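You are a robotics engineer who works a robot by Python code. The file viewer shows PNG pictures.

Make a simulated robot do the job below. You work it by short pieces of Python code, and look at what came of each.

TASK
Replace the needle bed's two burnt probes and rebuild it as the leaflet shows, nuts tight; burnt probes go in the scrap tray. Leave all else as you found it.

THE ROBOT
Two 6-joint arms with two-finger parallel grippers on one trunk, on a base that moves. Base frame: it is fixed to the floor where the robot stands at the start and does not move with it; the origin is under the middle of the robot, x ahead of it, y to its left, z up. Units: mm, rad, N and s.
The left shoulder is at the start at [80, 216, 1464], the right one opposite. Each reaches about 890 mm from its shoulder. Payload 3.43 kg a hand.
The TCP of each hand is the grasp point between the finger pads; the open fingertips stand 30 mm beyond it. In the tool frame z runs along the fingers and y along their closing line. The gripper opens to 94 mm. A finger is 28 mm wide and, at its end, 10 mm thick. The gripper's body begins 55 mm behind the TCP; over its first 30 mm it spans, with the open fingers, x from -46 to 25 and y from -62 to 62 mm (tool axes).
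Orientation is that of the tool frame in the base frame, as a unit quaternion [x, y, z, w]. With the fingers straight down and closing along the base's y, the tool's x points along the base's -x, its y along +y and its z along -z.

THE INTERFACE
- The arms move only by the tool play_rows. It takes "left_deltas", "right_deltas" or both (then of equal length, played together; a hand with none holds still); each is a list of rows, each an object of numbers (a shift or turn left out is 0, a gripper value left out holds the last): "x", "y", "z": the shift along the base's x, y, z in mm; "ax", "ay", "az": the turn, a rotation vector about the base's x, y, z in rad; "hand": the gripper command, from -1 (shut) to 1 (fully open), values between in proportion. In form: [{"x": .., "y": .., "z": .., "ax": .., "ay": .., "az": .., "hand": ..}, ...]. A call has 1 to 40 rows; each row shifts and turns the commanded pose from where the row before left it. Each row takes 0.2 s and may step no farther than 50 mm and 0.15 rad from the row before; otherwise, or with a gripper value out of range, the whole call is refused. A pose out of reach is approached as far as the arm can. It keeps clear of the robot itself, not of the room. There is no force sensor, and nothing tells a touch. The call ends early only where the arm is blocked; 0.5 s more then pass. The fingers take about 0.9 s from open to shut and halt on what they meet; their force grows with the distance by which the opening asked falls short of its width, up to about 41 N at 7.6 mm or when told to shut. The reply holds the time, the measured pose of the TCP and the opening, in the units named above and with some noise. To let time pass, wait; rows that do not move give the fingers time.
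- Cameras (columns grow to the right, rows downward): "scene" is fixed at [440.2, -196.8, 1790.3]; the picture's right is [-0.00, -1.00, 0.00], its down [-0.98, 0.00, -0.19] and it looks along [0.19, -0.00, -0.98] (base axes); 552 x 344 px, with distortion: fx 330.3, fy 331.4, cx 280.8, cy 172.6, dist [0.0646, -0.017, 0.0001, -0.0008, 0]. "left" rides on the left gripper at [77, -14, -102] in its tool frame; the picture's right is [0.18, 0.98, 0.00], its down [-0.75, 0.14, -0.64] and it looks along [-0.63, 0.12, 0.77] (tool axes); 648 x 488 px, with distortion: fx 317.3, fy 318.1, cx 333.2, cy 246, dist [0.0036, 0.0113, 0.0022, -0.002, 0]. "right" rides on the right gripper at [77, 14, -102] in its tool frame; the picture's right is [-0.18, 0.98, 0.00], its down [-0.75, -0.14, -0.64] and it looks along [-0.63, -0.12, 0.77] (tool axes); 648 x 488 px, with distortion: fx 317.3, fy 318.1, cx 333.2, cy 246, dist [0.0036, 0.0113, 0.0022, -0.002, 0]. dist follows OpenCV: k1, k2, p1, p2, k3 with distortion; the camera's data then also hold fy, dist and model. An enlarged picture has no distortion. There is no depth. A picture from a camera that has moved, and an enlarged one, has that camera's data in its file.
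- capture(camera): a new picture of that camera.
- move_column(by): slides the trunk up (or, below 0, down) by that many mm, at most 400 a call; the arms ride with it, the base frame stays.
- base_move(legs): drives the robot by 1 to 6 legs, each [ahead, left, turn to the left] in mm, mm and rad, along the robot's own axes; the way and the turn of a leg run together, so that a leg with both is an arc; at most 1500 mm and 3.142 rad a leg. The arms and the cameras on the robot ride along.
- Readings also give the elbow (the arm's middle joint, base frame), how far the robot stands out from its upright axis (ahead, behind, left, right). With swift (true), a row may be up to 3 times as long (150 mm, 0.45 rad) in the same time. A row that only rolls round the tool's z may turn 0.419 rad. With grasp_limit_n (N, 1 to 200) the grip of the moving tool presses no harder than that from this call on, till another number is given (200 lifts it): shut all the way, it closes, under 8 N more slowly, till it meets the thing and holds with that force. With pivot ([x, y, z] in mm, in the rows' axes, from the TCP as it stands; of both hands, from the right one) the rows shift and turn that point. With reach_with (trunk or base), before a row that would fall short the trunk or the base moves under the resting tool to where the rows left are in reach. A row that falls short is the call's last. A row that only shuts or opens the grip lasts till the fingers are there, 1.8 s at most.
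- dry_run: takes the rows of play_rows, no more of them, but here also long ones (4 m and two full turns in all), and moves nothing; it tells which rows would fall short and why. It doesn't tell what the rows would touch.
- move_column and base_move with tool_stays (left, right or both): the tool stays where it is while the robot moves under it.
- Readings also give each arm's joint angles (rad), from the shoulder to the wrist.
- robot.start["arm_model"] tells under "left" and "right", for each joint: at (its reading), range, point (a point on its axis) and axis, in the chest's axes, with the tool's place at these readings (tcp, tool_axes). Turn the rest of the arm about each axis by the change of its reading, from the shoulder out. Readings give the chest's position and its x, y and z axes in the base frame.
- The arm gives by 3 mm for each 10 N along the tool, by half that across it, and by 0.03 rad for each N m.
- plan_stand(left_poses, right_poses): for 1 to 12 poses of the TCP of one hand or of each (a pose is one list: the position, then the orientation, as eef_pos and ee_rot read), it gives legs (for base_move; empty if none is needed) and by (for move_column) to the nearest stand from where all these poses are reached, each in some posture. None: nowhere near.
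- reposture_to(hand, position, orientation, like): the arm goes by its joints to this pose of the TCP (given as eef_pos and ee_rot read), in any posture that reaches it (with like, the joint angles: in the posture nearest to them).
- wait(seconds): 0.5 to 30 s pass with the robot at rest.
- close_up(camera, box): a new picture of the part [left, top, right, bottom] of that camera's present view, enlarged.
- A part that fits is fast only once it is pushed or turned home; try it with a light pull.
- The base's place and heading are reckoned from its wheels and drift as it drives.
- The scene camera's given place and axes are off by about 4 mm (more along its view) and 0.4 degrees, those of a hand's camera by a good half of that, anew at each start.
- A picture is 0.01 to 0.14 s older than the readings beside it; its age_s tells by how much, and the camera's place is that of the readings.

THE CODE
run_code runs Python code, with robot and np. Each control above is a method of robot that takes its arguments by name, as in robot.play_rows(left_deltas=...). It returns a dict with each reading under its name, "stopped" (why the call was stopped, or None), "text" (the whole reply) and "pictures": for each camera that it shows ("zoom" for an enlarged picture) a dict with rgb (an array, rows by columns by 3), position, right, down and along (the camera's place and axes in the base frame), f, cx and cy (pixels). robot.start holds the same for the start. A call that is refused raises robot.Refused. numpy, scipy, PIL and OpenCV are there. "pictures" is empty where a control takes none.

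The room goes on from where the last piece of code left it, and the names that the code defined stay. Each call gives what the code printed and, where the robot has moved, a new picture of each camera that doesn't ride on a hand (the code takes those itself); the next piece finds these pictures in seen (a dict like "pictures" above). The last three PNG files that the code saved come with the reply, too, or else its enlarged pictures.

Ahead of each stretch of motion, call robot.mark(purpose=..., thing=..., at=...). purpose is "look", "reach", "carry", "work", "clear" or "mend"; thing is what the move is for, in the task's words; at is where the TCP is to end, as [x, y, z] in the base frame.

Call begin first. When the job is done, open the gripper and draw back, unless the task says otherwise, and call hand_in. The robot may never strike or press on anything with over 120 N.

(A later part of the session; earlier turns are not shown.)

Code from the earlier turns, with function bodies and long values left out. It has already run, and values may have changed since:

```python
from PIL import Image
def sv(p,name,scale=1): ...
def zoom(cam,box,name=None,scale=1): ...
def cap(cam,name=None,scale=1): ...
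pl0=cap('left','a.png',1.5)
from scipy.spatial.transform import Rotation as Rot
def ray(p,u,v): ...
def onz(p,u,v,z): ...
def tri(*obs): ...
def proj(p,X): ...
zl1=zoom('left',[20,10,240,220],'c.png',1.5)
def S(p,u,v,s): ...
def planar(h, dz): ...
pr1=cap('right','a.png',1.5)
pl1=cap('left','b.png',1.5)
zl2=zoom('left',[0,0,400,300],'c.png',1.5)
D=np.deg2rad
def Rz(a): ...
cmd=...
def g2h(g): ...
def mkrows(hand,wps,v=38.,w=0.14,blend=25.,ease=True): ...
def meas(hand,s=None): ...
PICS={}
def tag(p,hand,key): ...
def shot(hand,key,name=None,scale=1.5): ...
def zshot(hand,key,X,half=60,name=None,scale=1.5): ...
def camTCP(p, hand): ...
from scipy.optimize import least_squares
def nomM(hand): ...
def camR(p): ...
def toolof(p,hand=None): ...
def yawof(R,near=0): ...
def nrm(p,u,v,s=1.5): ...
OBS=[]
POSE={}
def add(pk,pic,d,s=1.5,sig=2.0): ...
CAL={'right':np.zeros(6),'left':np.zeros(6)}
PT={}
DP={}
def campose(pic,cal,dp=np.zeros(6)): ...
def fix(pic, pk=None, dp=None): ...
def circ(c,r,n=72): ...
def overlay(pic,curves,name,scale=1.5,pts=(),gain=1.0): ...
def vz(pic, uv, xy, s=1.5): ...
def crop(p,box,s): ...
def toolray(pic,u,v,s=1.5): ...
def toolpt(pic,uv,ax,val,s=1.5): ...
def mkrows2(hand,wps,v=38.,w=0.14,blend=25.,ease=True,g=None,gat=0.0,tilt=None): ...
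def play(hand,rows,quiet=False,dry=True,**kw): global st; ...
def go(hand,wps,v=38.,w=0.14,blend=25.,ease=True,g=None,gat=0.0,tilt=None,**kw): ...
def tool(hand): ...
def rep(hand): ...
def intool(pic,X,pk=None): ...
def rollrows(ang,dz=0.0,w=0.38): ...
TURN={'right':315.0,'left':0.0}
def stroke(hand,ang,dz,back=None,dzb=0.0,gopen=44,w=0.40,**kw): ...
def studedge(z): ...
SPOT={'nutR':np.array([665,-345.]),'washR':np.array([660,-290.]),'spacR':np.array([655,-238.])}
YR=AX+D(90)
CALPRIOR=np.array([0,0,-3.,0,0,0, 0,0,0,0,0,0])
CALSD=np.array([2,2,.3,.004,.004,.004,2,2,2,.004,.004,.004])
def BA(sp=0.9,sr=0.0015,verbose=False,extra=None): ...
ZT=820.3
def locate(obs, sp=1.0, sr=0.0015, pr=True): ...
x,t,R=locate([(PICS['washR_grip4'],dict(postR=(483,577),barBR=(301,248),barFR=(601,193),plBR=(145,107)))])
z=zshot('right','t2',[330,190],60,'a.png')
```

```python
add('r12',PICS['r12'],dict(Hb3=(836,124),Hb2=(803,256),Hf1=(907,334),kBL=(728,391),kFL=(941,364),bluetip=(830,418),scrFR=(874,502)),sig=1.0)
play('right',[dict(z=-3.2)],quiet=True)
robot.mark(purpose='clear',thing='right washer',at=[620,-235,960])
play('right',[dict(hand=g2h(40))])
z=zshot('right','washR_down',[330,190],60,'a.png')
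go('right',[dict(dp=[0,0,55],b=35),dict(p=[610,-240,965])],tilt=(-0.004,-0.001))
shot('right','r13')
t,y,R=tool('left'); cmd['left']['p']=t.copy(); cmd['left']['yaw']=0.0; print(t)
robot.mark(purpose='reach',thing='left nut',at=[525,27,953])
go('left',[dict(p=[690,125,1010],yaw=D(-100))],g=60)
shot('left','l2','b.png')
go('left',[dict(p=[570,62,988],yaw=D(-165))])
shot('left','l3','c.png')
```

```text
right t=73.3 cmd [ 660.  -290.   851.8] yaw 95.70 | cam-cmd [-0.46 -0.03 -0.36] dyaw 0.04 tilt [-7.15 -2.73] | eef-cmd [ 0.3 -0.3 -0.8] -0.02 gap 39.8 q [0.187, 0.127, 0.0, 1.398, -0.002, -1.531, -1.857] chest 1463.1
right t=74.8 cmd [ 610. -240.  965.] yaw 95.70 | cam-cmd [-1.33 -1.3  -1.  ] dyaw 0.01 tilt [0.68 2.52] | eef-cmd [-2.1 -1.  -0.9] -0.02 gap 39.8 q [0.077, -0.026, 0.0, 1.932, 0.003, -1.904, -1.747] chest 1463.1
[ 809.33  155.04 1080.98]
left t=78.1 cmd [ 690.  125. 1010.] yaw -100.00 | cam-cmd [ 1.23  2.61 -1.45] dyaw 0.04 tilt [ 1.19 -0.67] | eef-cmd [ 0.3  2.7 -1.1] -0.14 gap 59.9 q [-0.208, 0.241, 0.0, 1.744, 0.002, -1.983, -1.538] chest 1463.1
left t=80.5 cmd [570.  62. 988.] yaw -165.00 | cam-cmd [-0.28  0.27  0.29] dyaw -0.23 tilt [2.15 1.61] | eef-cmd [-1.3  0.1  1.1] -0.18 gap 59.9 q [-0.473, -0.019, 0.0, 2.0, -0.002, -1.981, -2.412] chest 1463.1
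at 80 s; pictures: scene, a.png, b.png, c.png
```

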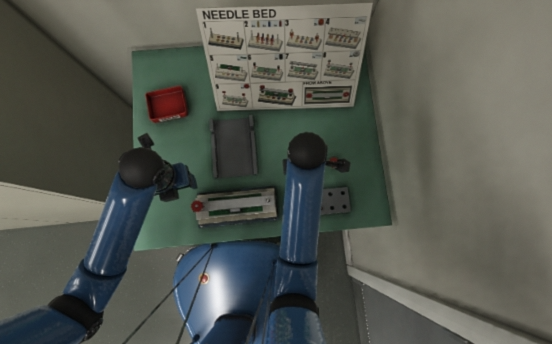

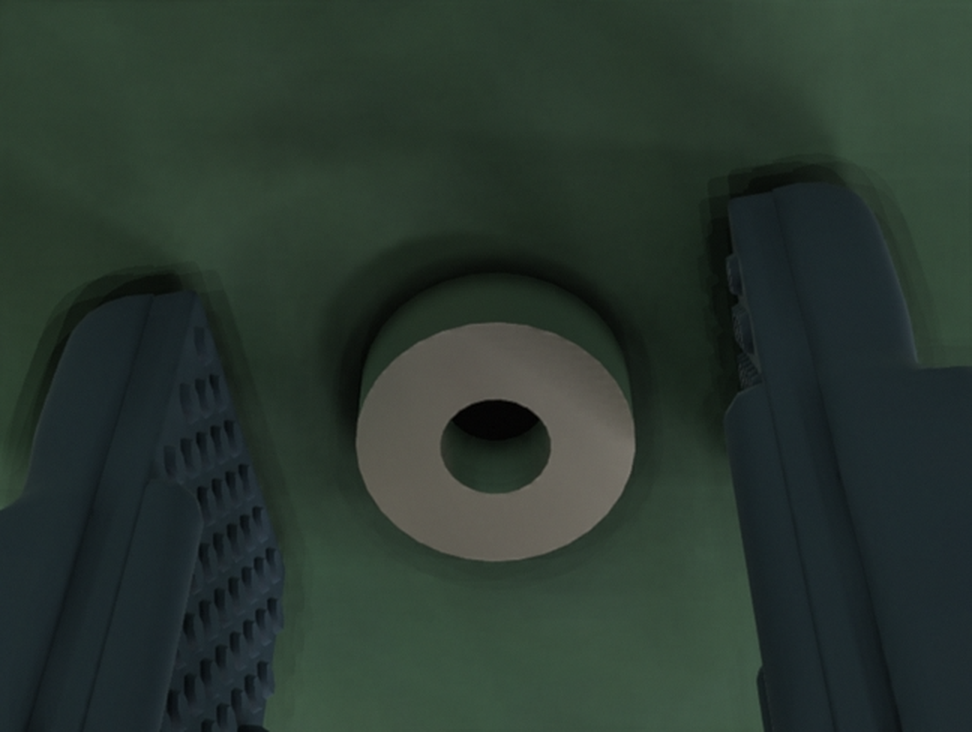

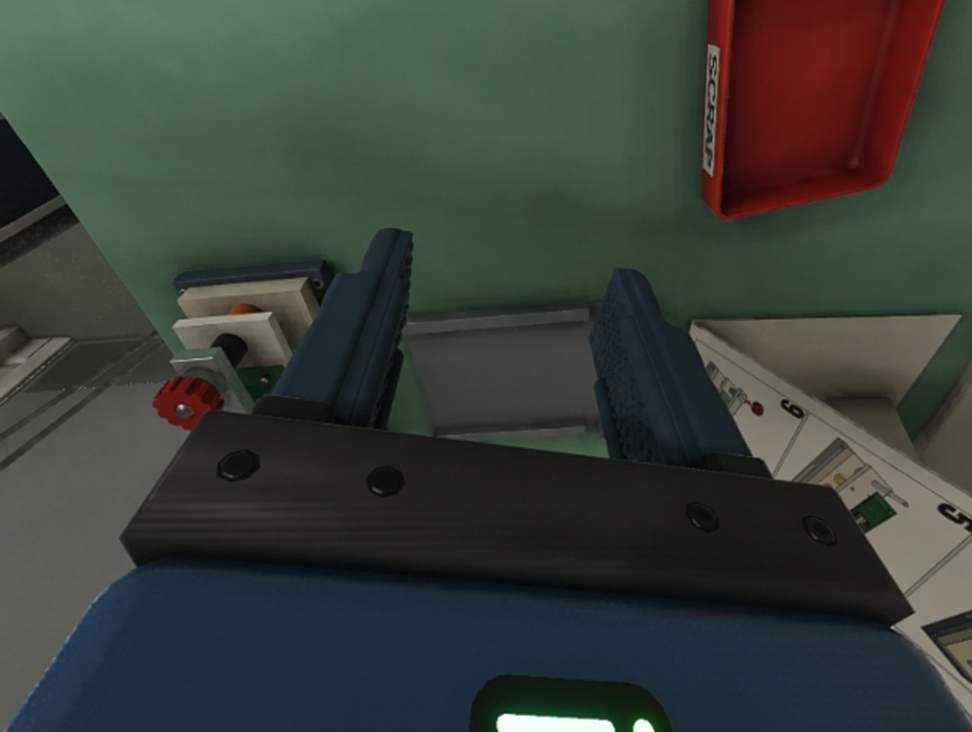

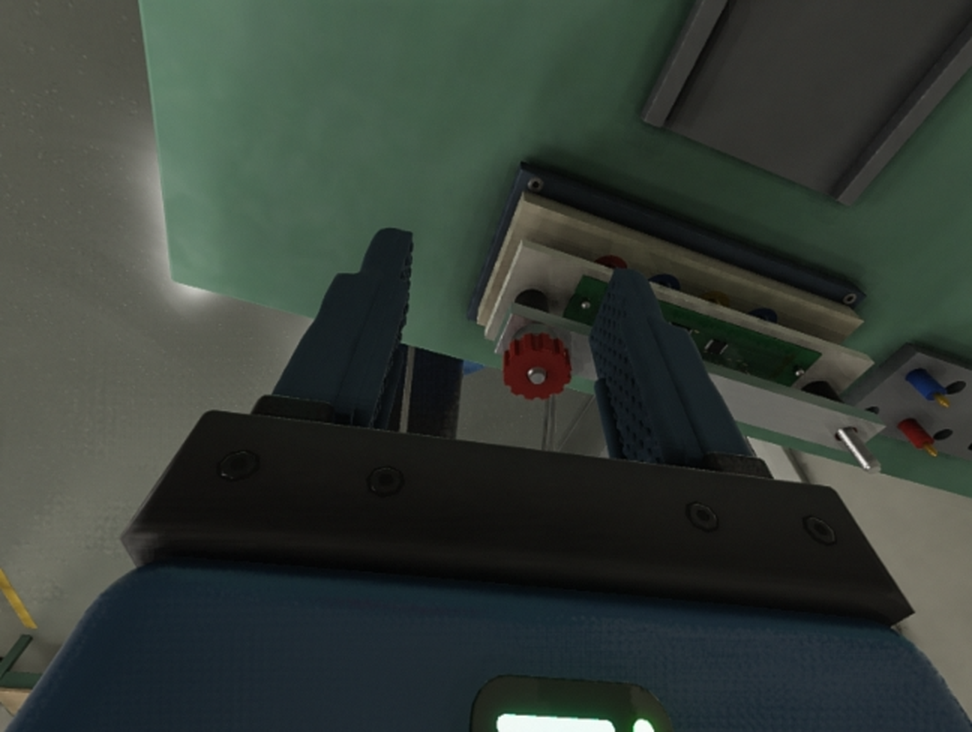

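```python
zshot('left','zl3a',[360,190],90,'a.png')
zshot('left','zl3b',[560,250],75,'b.png')
zshot('left','zl3c',[520,80],90,'c.png')
```

```text
at 80 s; pictures: a.png, b.png, c.png
```

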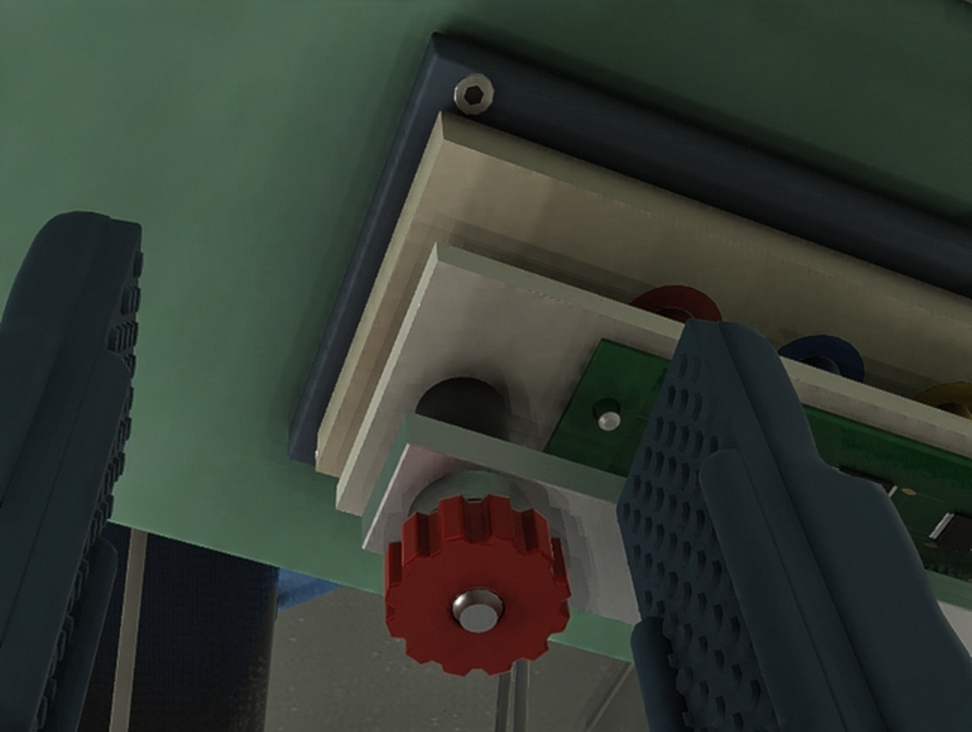

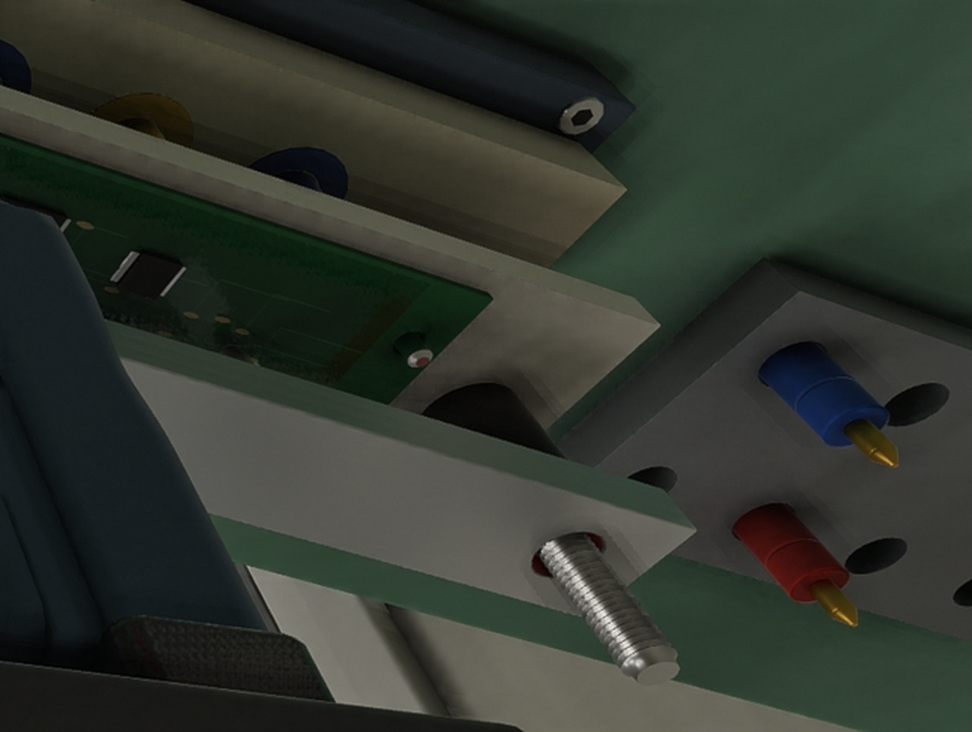

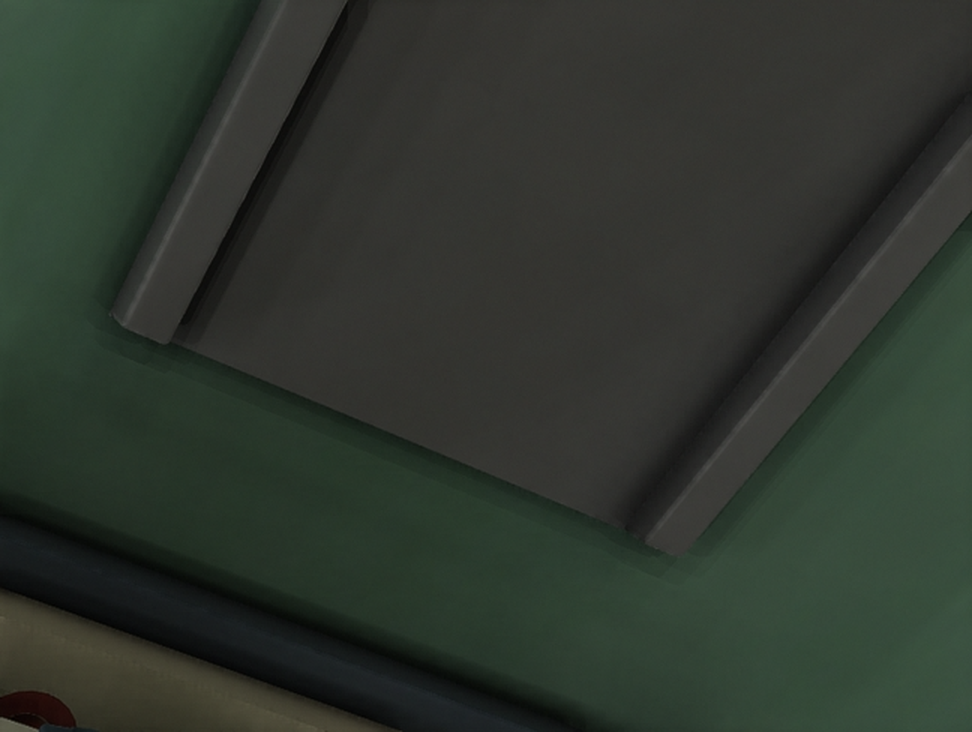

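```python
crop(PICS['l2'],(90,160,250,300),6).save('a.png')
zshot('left','zl3d',[340,200],70,'b.png')
W=Image.new('RGB',(1000,700))
W.paste(crop(pl1,(170,135,290,235),4),(0,0)); W.paste(crop(pl1,(390,165,510,265),4),(500,0))
W.paste(crop(PICS['l2'],(260,195,420,300),3),(0,400))
W.point(lambda x:min(255,x*2)).save('c.png')
```

```text
at 80 s; pictures: a.png, b.png, c.png
```

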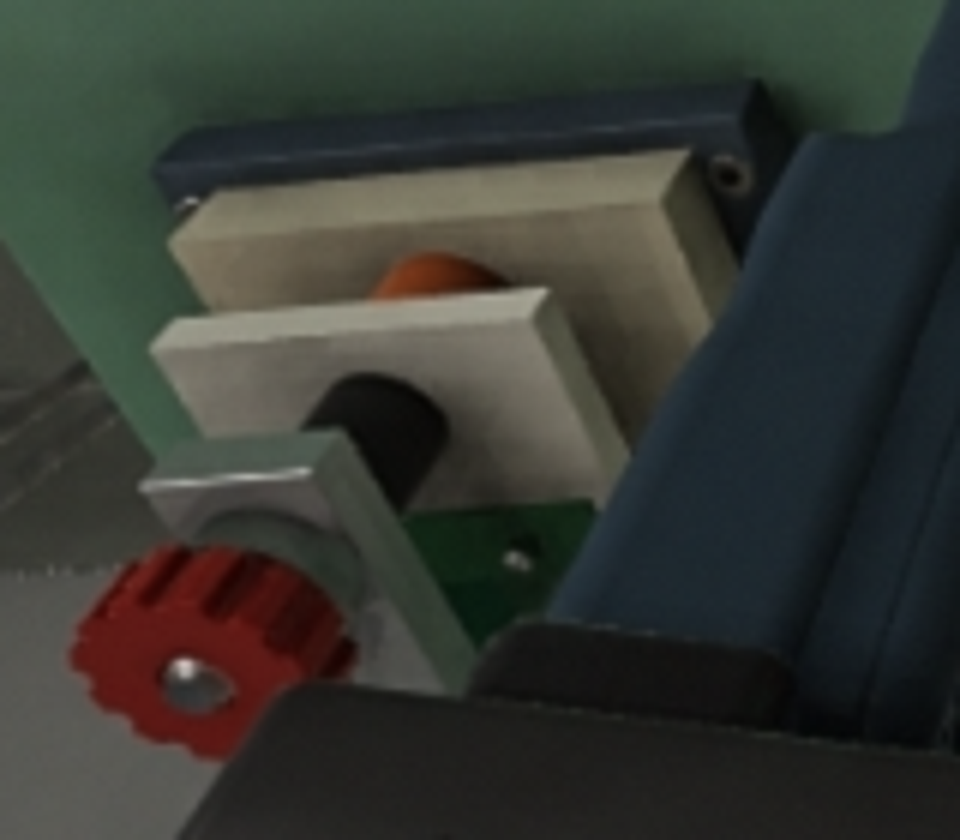

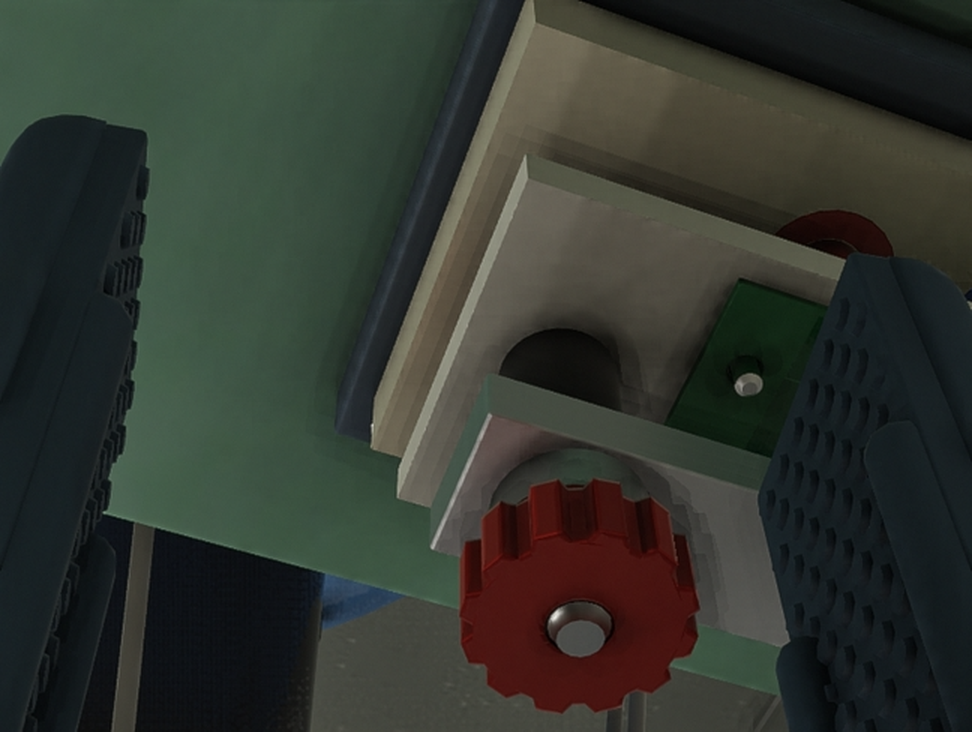

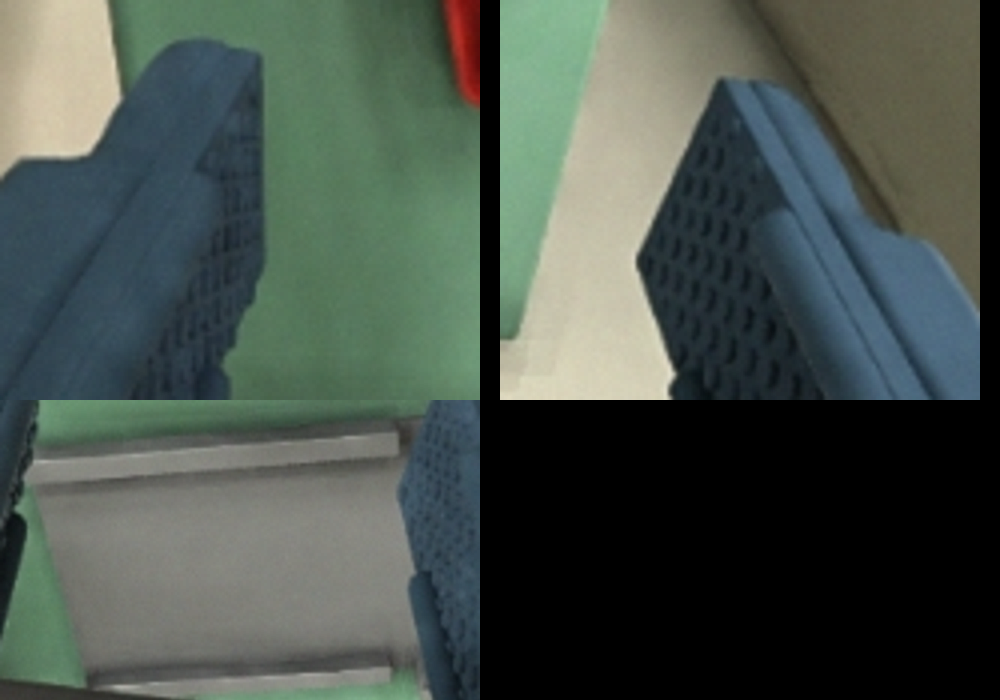

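```python
def cr(u,v,x0,y0,s): return (((u+.5)/s-.5+x0+.5)*1.5-.5,((v+.5)/s-.5+y0+.5)*1.5-.5)
add('l3',PICS['zl3a'],dict(scrBL=(474,94),blkBL=(443,139)))
add('l3',PICS['zl3d'],dict(postL=(580,638),plBL=(528,184),plFL=(397,497),blkFL=(371,448),barBL=(491,414),barFL=(430,548),pcbBL=(739,282),pinL=(749,385)))
add('l3',PICS['zl3b'],dict(scrBR=(582,117),blkBR=(627,189),plBR=(660,326),pcbBR=(493,296),pinR=(421,360),postR=(657,673),kBL=(799,292),bluetip=(898,466),redtip=(856,625),Hf3=(876,556)))
add('l3',PICS['zl3c'],dict(railFLo=(123,325),railFLi=(167,346),railFRi=(645,540),railFRo=(679,558)),sig=3)
add('l2',PICS['l2'],{k:cr(*v,90,160,6) for k,v in dict(postL=(188,690),plBL=(535,322),plFL=(150,351),blkBL=(661,201),blkFL=(168,241),scrBL=(729,176),barFL=(141,487),barBL=(312,472),pinL=(517,560)).items()},sig=0.8)
add('l2',PICS['l2'],{k:cr(u,v-400,260,195,3) for k,(u,v) in dict(railBLo=(399,433),railBLi=(399,456),railBRi=(391,667),railBRo=(391,681)).items()},sig=1.0)
zl1['hand']='left'; zl2['hand']='left'; pl0['hand']='left'
add('l0',zl1,dict(railFRo=(131,70),railFRi=(163,71),railFLi=(592,113),railFLo=(628,115),railBRo=(331,540),railBRi=(354,540),blkR_fo=(319,588),blkR_fi=(343,588),blkR_bo=(353,672),blkR_bi=(380,674)),sig=3)
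add('l1',zl2,dict(blkR_bo=(104,57),blkR_bi=(136,61),blkL_bi=(446,90),blkL_bo=(474,94)),sig=3)
BA()
print(DP['l2'],DP['l3'])
for n in ['postL','postR','barFL','barBL','plBL','plFL']+[k for k in PT if k.startswith('rail') or k.startswith('blkR_') or k.startswith('blkL_')]: print(n,PT[n])
for uv in [cr(261,53,170,135,4),cr(264,268,170,135,4),cr(724-500,78,390,165,4),cr(637-500,261,390,165,4)]: print('94',toolpt(pl1,uv,2,30))
for uv in [(146,131),(848,254),(758,497)]: print('60',toolpt(PICS['zl3d'],uv,2,30))
print('right ref'); 
for uv in [(152,187),(237,430),(748,88)]: print('52.1',toolpt(PICS['zr7'],uv,2,30))
for uv in [cr(192,69,180,170,4),cr(269,245,180,170,4),cr(203,52,380,140,4),cr(201,261,380,140,4)]: print('94',toolpt(pr1,uv,2,30))
```

```text
rms 0.48 worst [('r9', 'blkBR', 2.3), ('r3', 'plBR', 2.2), ('r10', 'barFR', 1.9), ('r7', 'pcbBR', 1.9)]
calR [ 2.35  1.49 -3.01  0.66 -0.83 -2.62] calL [-0.48 -2.15  0.46  1.07 -2.99  3.75] sdL [0.86 0.9  0.86 1.8  2.23 1.95]
[-0.27 -0.47  0.75 -0.    0.   -0.  ] [ 0.12  0.66 -0.36  0.    0.   -0.  ]
postL [524.86  27.36 936.26]
postR [ 543.54 -155.55  936.65]
barFL [511.52  41.72 911.14]
barBL [534.97  43.84 910.99]
plBL [551.76  45.46 877.55]
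plFL [494.61  40.21 877.69]
blkL_bi [795.61  17.9  844.43]
blkL_bo [795.95  26.97 843.93]
blkR_bi [807.5  -92.06 843.45]
blkR_bo [ 807.61 -101.5   843.84]
blkR_fi [773.22 -95.71 843.62]
blkR_fo [ 774.72 -104.07  842.6 ]
railBLi [752.11  13.9  829.29]
railBLo [751.55  23.06 829.14]
railBRi [762.87 -96.32 829.2 ]
railBRo [ 764.41 -104.98  828.85]
railFLi [618.29   0.3  830.68]
railFLo [617.53   8.81 828.08]
railFRi [ 629.7  -109.9   829.79]
railFRo [ 630.5  -119.05  829.05]
94 [ 13.93 -48.23  30.  ]
94 [-13.57 -48.34  30.  ]
94 [13.87 48.03 30.  ]
94 [-13.36  47.67  30.  ]
60 [ 13.93 -31.17  30.  ]
60 [13.6  30.53 30.  ]
60 [-13.42  30.64  30.  ]
right ref
52.1 [ 13.5  -26.94  30.  ]
52.1 [-14.37 -26.88  30.  ]
52.1 [13.34 27.06 30.  ]
94 [ 13.3  -47.86  30.  ]
94 [-13.6  -48.13  30.  ]
94 [13.38 47.79 30.  ]
94 [-14.52  47.89  30.  ]
at 80 s; pictures: none, as the robot has not moved
```

```python
PL=PT['postL'].copy(); PR=PT['postR'].copy()
go('left',[dict(p=[525,27,980],yaw=D(-196),b=12),dict(p=[525,27,954],v=15)],g=46,tilt=(0.0015,0.0005))
z=zshot('left','l4',[335,170],85,'a.png')
```

```text
left t=82.3 cmd [525.  27. 954.] yaw -196.00 | cam-cmd [ 1.29 -0.25  1.52] dyaw 0.18 tilt [-0.19  0.55] | eef-cmd [0.8 0.4 0.1] 0.13 gap 46.1 q [-0.635, -0.091, 0.0, 1.969, 0.0, -1.88, -2.786] chest 1463.1
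at 82 s; pictures: scene, a.png
```

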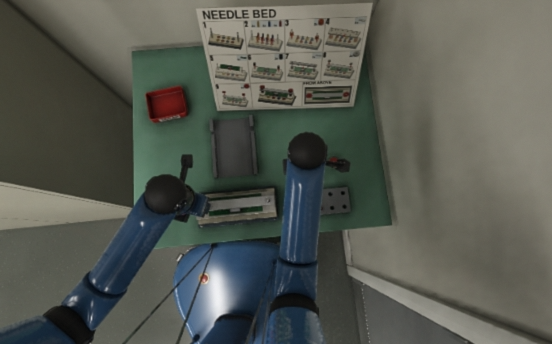

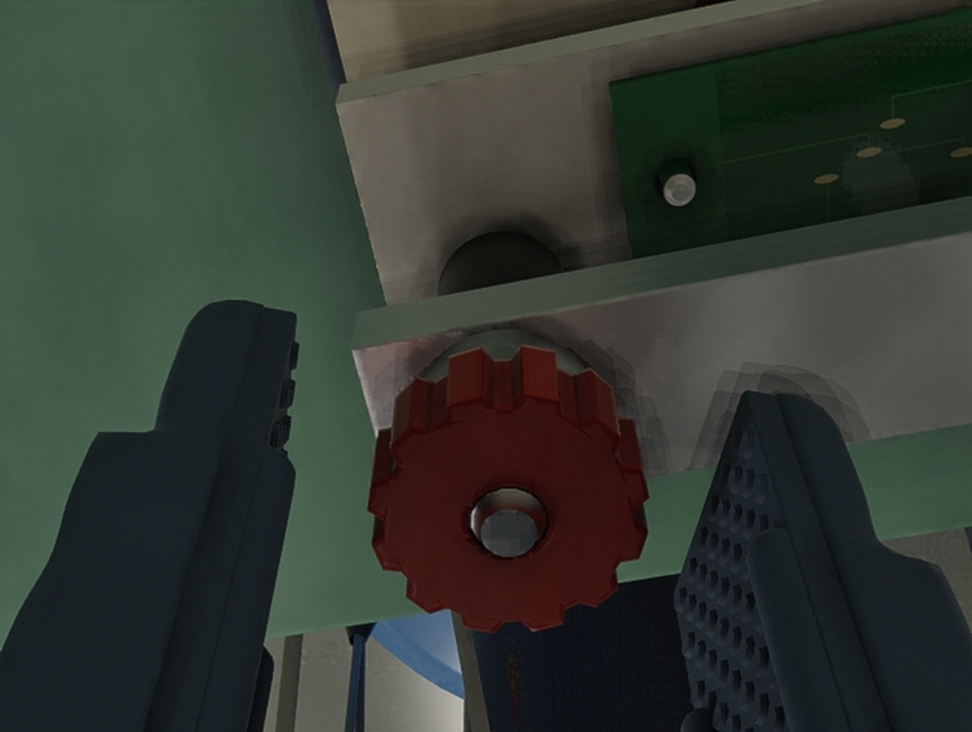

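```python
add('l4',PICS['l4'],dict(postL=(510,533),barBL=(353,350),plBL=(336,104),pcbBL=(610,83),pinL=(680,191)))
x,t,R=locate([(PICS['l4'],dict(postL=(510,533),barBL=(353,350),plBL=(336,104),pcbBL=(610,83),pinL=(680,191)))])
e=np.r_[PL[:2],954]-t; print(e)
a=fix(PICS['l4'],dp=x)
print('nut top',vz(a,(509,522),PL))
for uv in [(538,398),(465,402),(546,629),(483,630)]:
    X=onz(*S(a,*uv,1.5),934.2); print(np.linalg.norm(X[:2]-PL[:2]),np.rad2deg(np.arctan2(X[1]-PL[1],X[0]-PL[0]))%30)
assert np.linalg.norm(e)<3
robot.mark(purpose='work',thing='left nut',at=[525,27,954])
play('left',[dict(x=e[0],y=e[1],z=e[2]),dict(hand=-1),dict(az=0.06),dict(az=0.14)]+rollrows(D(315)-0.2,1.2,0.40)); TURN['left']=315
z=zshot('left','ln1',[335,205],45,'a.png'); shot('left','l5','b.png')
```

```text
locate res [-1.08  0.04  0.27 -0.94  1.46  0.44 -0.37  1.32 -0.34 -0.92] TCP [525.56  27.8  953.84] -cmd [ 0.56  0.8  -0.16] yaw -195.84 tilt [-0.63  0.13]
[-0.69 -0.44  0.16]
nut top (np.float64(934.1675279510459), 0.16795506451851816)
14.7750671850901 13.551515996477278
14.732031740146159 11.8429294803819
14.889069671868956 12.221195894482094
14.555335327507638 14.473653247320954
left t=86.9 cmd [524.31  26.56 955.36] yaw 119.00 | cam-cmd [-0.42  0.66  1.97] dyaw 0.46 tilt [-2.58 -1.72] | eef-cmd [0.09 1.04 1.94] 0.33 gap 28.4 q [-0.637, -0.091, 0.0, 1.974, 0.002, -1.885, 2.719] chest 1463.1
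at 87 s; pictures: scene, a.png, b.png
```

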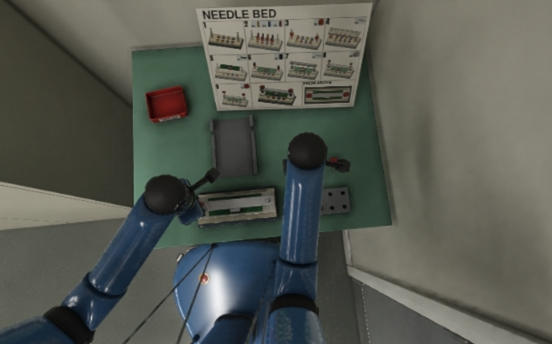

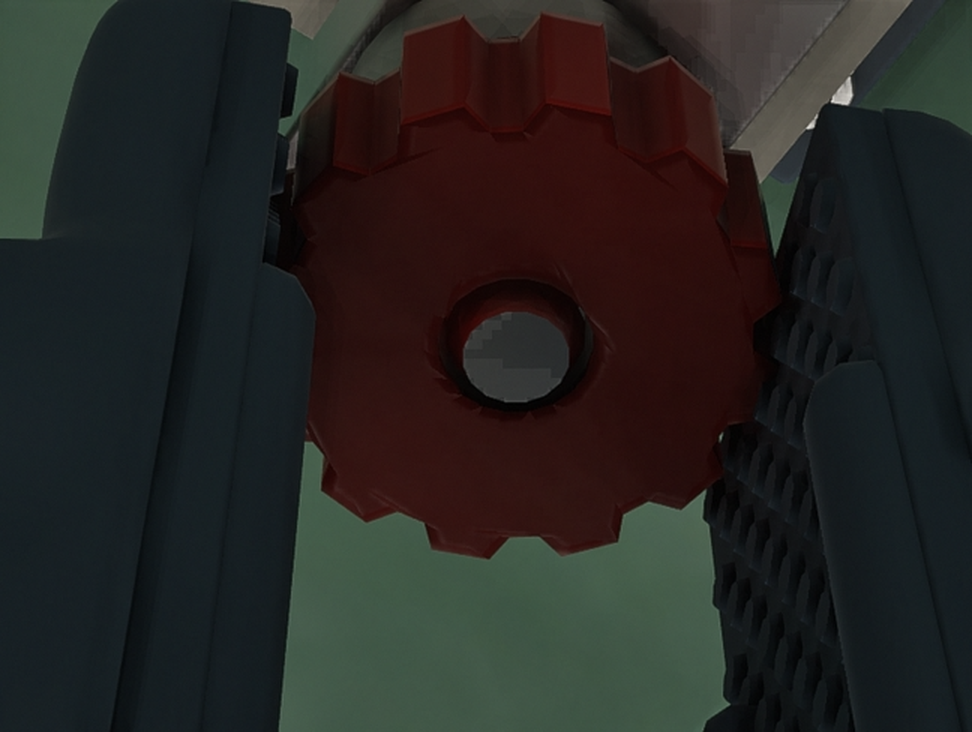

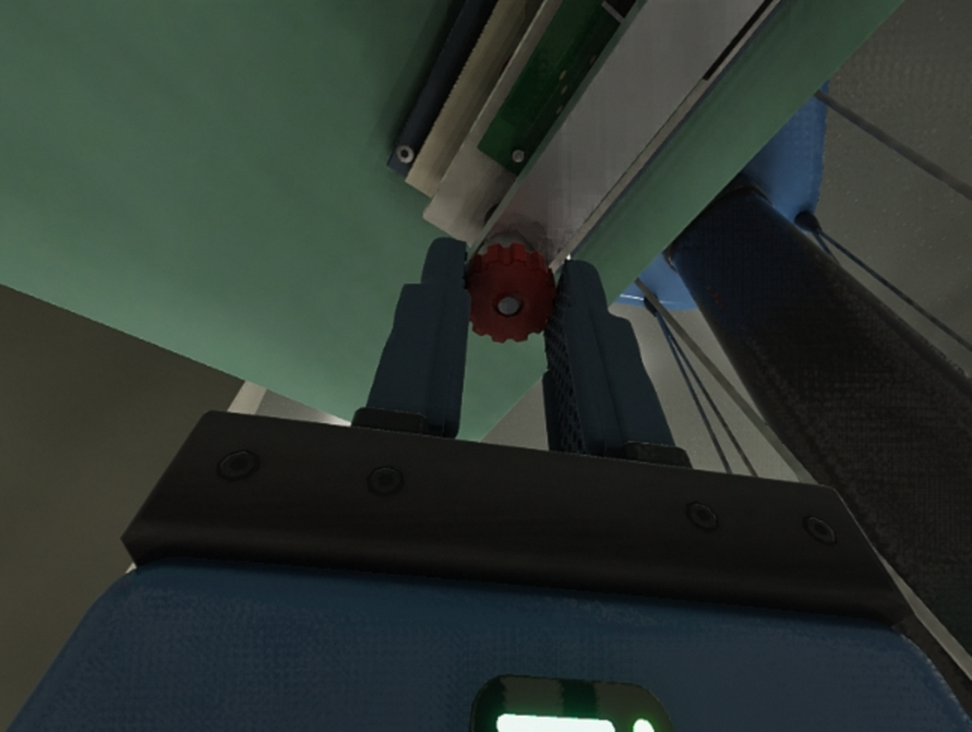

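```python
add('l5',PICS['l5'],dict(scrBL=(405,154.5),pinL=(518,157),plBL=(422,216),blkBL=(405,179),pcbBL=(477,148)),sig=1.0)
add('l5',PICS['ln1'],dict(postL=(516,357)))
ims=[]
for i,(dz,dzb) in enumerate([(1.1,-1.3),(1.1,0),(1.1,0),(3.0,0)]):
    stroke('left',D(315),dz,dzb=dzb)
    z=zshot('left','ln%d'%(i+2),[340,195],55); ims.append(z['rgb'])
Image.fromarray(np.vstack([np.hstack(ims[:2]),np.hstack(ims[2:])])).save('a.png')
```

```text
left t=94.9 cmd [524.31  26.56 955.16] yaw 119.00 | cam-cmd [0.24 0.09 1.2 ] dyaw 0.14 tilt [-5.2   1.73] | eef-cmd [-0.81  0.54  0.24] 0.07 gap 28.3 q [-0.637, -0.093, 0.0, 1.972, 0.002, -1.887, 2.716] chest 1463.1
left t=102.9 cmd [524.31  26.56 956.26] yaw 119.00 | cam-cmd [0.2  1.22 0.82] dyaw 0.36 tilt [1.49 0.93] | eef-cmd [0.39 1.04 0.54] 0.23 gap 28.7 q [-0.639, -0.094, 0.0, 1.979, -0.002, -1.885, 2.719] chest 1463.6
left t=110.7 cmd [524.31  26.56 957.36] yaw 119.00 | cam-cmd [-0.46  0.34  0.28] dyaw 0.35 tilt [ 2.81 -1.92] | eef-cmd [-0.81  0.34  1.54] 0.23 gap 28.7 q [-0.637, -0.094, 0.0, 1.983, 0.0, -1.887, 2.719] chest 1463.6
left t=118.5 cmd [524.31  26.56 960.36] yaw 119.00 | cam-cmd [-0.24  1.75  0.88] dyaw 0.23 tilt [-2.14 -2.77] | eef-cmd [0.39 1.64 0.24] 0.07 gap 28.7 q [-0.635, -0.094, 0.0, 1.991, 0.003, -1.895, 2.716] chest 1464.0
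at 118 s; pictures: scene, a.png
```

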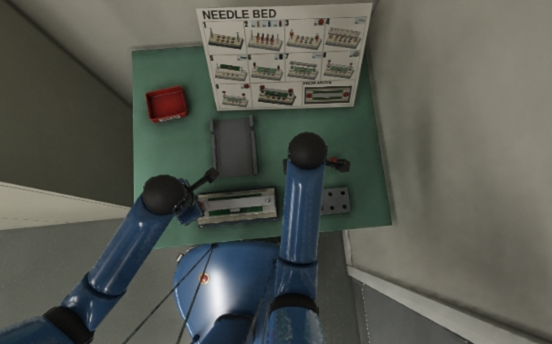

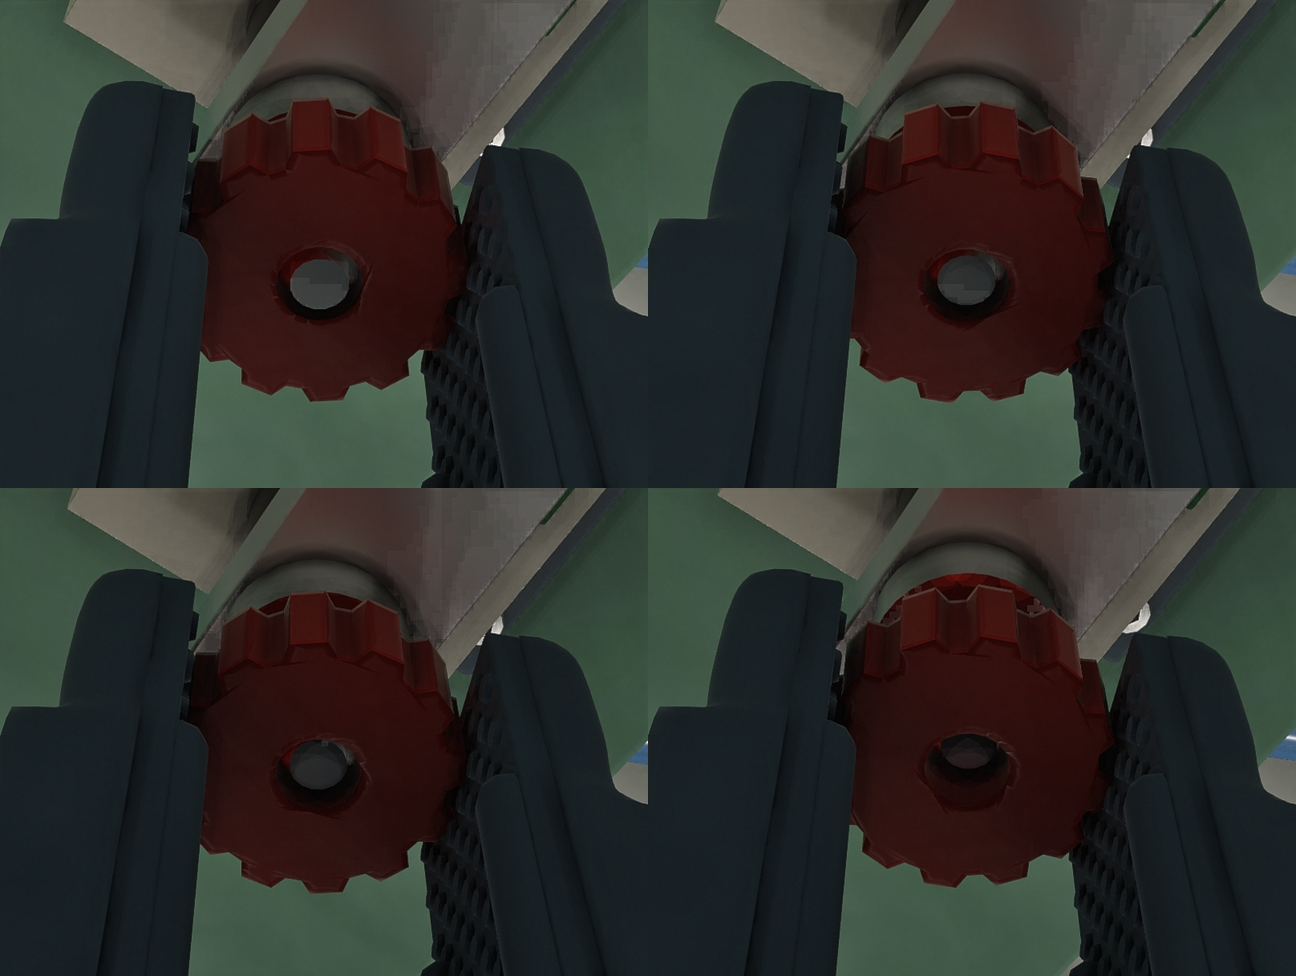

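```python
zin=toolpt(PICS['ln5'],(322,279),0,0.0,1)[2]; print('nut top in tool',zin)
SPOT.update(nutL=np.array([690,150.]),washL=np.array([625,140.]),spacL=np.array([560,130.]))
robot.mark(purpose='carry',thing='left nut',at=[690,150,854])
play('left',[dict(z=3),dict(z=4)])
t,_,_=tool('left'); assert t[2]-cmd['left']['p'][2]>-3
go('left',[dict(dp=[0,0,15],v=14,b=6),dict(p=[595,90,975],b=40),dict(p=[690,150,895],yaw=YR,b=20),dict(p=[690,150,ZT+14.7+zin+2],v=16)])
z=zshot('left','t3',[340,195],60,'a.png'); shot('left','l6','b.png')
```

```text
nut top in tool 21.66913162588517
left t=119.3 cmd [524.31  26.56 967.36] yaw 119.00 | cam-cmd [-0.32  2.15  0.44] dyaw -0.00 tilt [ 0.54 -2.88] | eef-cmd [ 0.19  1.94 -1.06] -0.18 gap 28.7 q [-0.634, -0.091, 0.0, 2.009, 0.002, -1.918, 2.71] chest 1464.0
left t=122.0 cmd [690.   150.   858.67] yaw 95.70 | cam-cmd [-0.4   2.04  1.47] dyaw 0.02 tilt [-5.46 -2.45] | eef-cmd [-0.8   0.9   0.83] -0.02 gap 28.7 q [-0.15, 0.204, 0.0, 1.321, 0.002, -1.529, 1.82] chest 1464.0
at 122 s; pictures: scene, a.png, b.png
```

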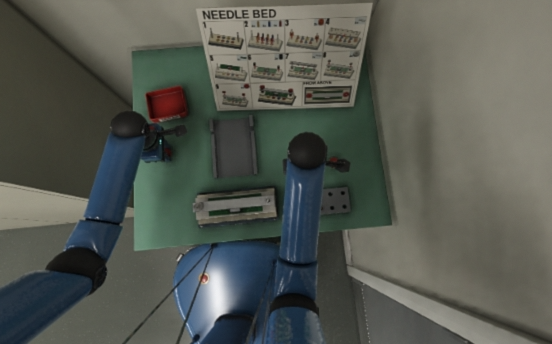

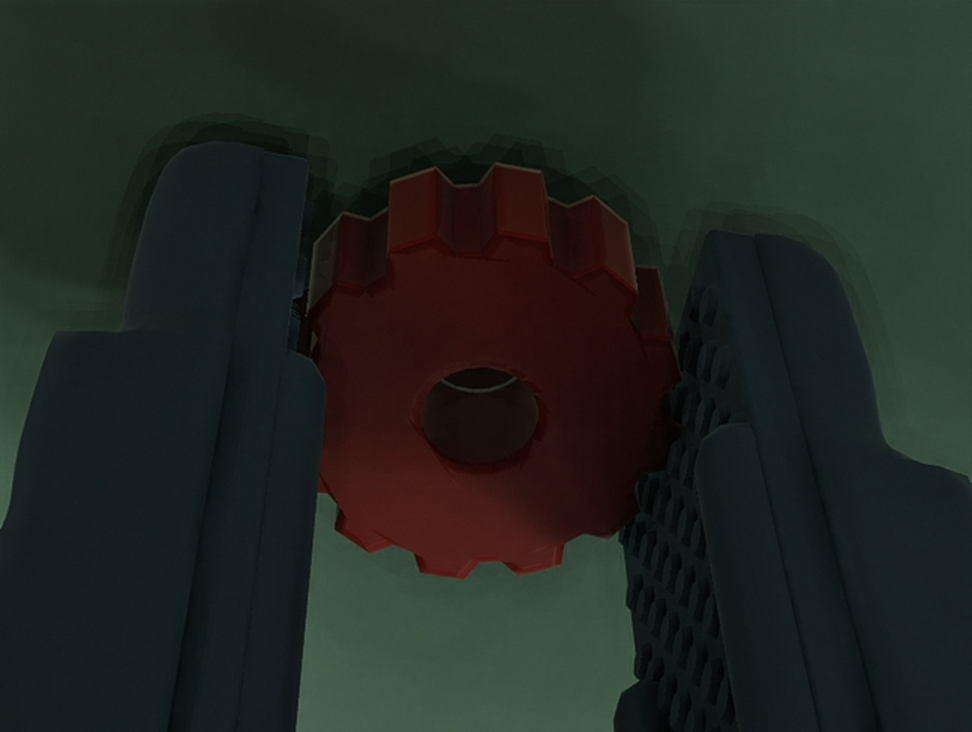

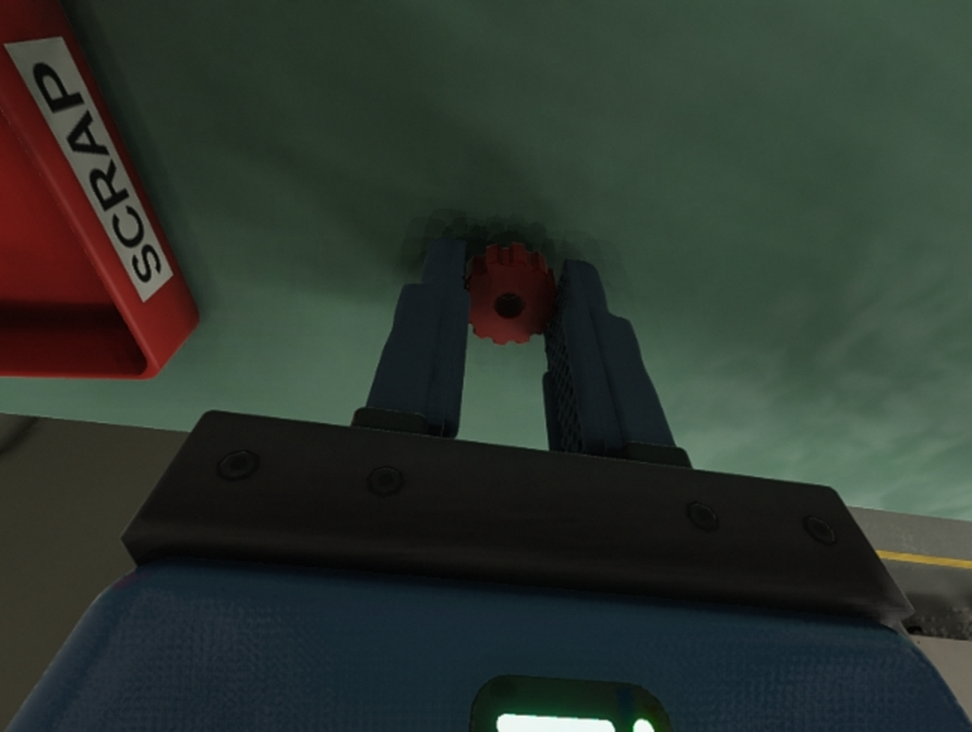

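```python
play('left',[dict(z=-3.6)],quiet=True)
robot.mark(purpose='clear',thing='left nut',at=[690,150,900])
play('left',[dict(hand=g2h(42))])
z=zshot('left','nutL_down',[340,195],60,'a.png')
robot.mark(purpose='reach',thing='left washer',at=[525,27,943.5])
go('left',[dict(dp=[0,0,60],b=35),dict(p=[570,70,983],b=35),dict(p=[524.6,26,978],b=8),dict(p=[524.6,26,945],v=15)],tilt=(-0.002,-0.001))
z=zshot('left','l7',[335,170],85,'b.png')
```

```text
left t=123.3 cmd [690.   150.   855.07] yaw 95.70 | cam-cmd [0.01 1.77 1.61] dyaw 0.04 tilt [3.75 0.84] | eef-cmd [-0.5   1.7   1.43] -0.11 gap 42.6 q [-0.152, 0.201, 0.0, 1.314, 0.0, -1.511, 1.822] chest 1464.0
left t=125.8 cmd [524.6  26.  945. ] yaw 95.70 | cam-cmd [-0.25  1.37 -0.19] dyaw 0.07 tilt [-2.33 -1.92] | eef-cmd [-2.   1.8  0.7] 0.14 gap 42.6 q [-0.635, -0.101, 0.0, 1.948, 0.002, -1.848, 2.307] chest 1464.0
at 126 s; pictures: scene, a.png, b.png
```

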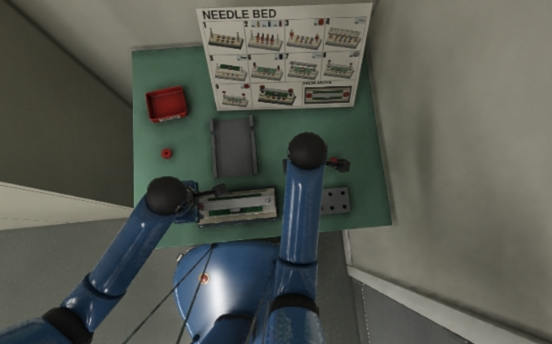

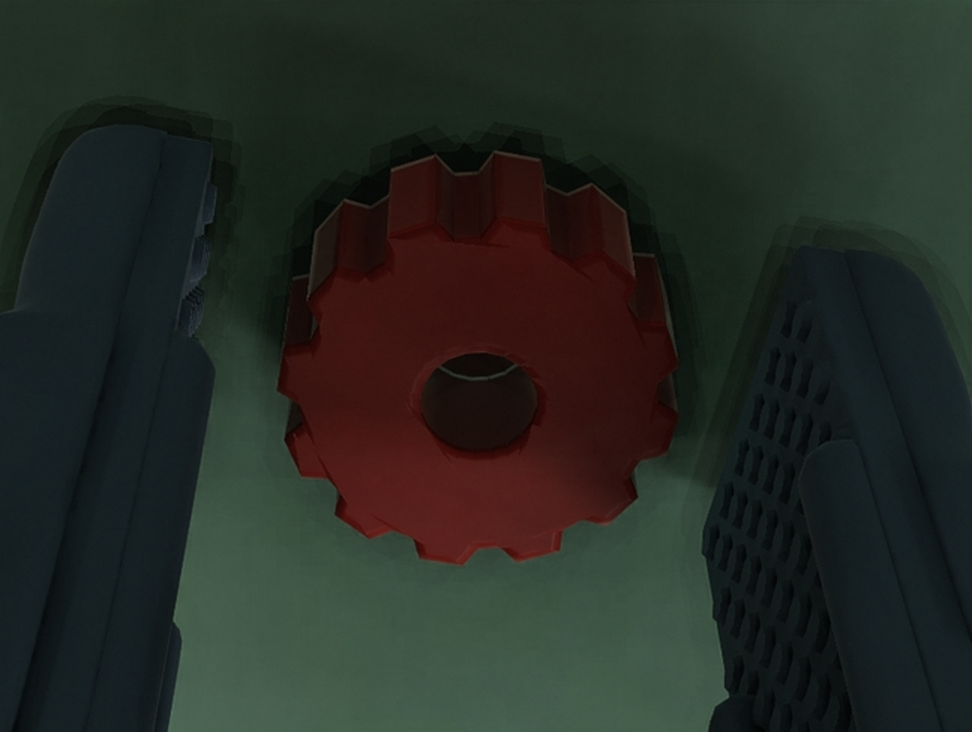

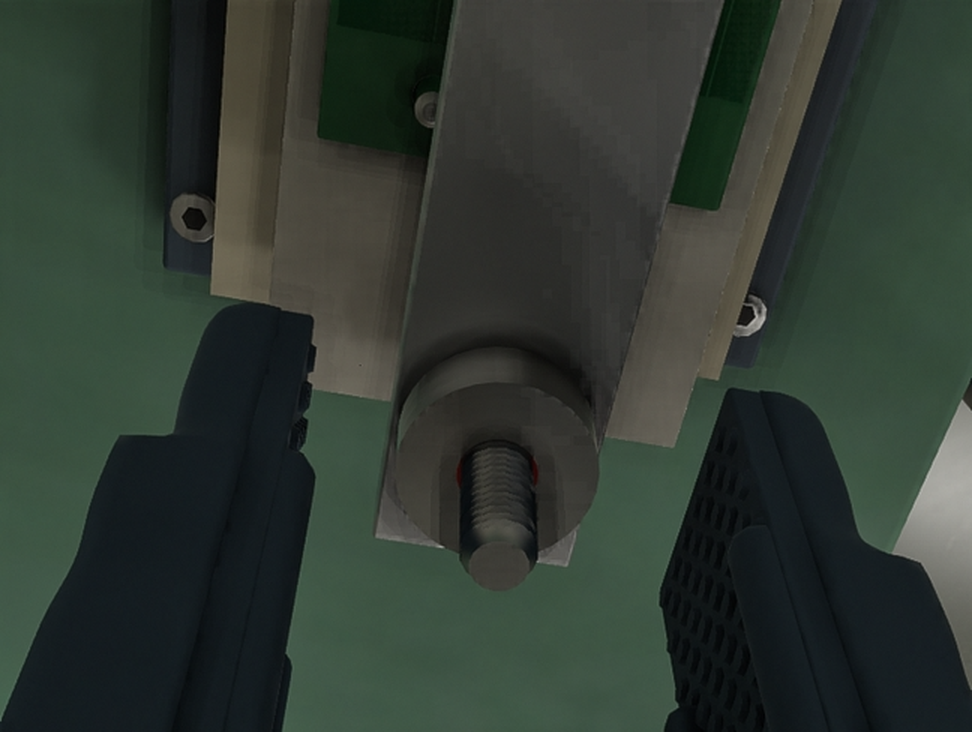

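```python
d=dict(postL=(498,567),scrBL=(194,218),blkBL=(211,294),pcbBL=(318,137),plFL=(675,447),blkFL=(719,380),barFL=(569,567),barBL=(379,537),pcbFL=(720,210),scrFL=(746,316))
add('l7',PICS['l7'],d); BA()
t=toolof(PICS['l7'])[0]+DP['l7'][:3]; PL=PT['postL'].copy(); print(t,PL,PT['barFL'],PT['barBL'])
e=np.r_[PL[:2],911.3+32.0]-t; print(e); assert np.linalg.norm(e)<3.5
play('left',[dict(x=e[0],y=e[1],z=e[2]),dict(hand=-1)])
z=zshot('left','washL_grip',[340,195],60,'a.png')
```

```text
rms 0.50 worst [('r9', 'blkBR', 2.3), ('r3', 'plBR', 2.3), ('l2', 'postL', 1.9), ('r10', 'barFR', 1.9)]
calR [ 2.28  1.49 -3.03  0.68 -0.75 -2.68] calL [-0.77 -2.35  1.18  0.96 -4.06  3.8 ] sdL [0.61 0.6  0.71 1.49 1.91 1.84]
[523.89  28.22 945.  ] [524.94  27.02 936.42] [511.57  41.46 911.24] [534.81  43.66 911.12]
[ 1.05 -1.2  -1.7 ]
left t=126.9 cmd [525.65  24.8  943.3 ] yaw 95.70 | cam-cmd [0.2  2.82 0.22] dyaw 0.09 tilt [-1.17 -1.38] | eef-cmd [-1.55  1.2   1.2 ] 0.14 gap 20.6 q [-0.637, -0.099, 0.0, 1.941, 0.002, -1.843, 2.309] chest 1464.0
at 127 s; pictures: scene, a.png
```

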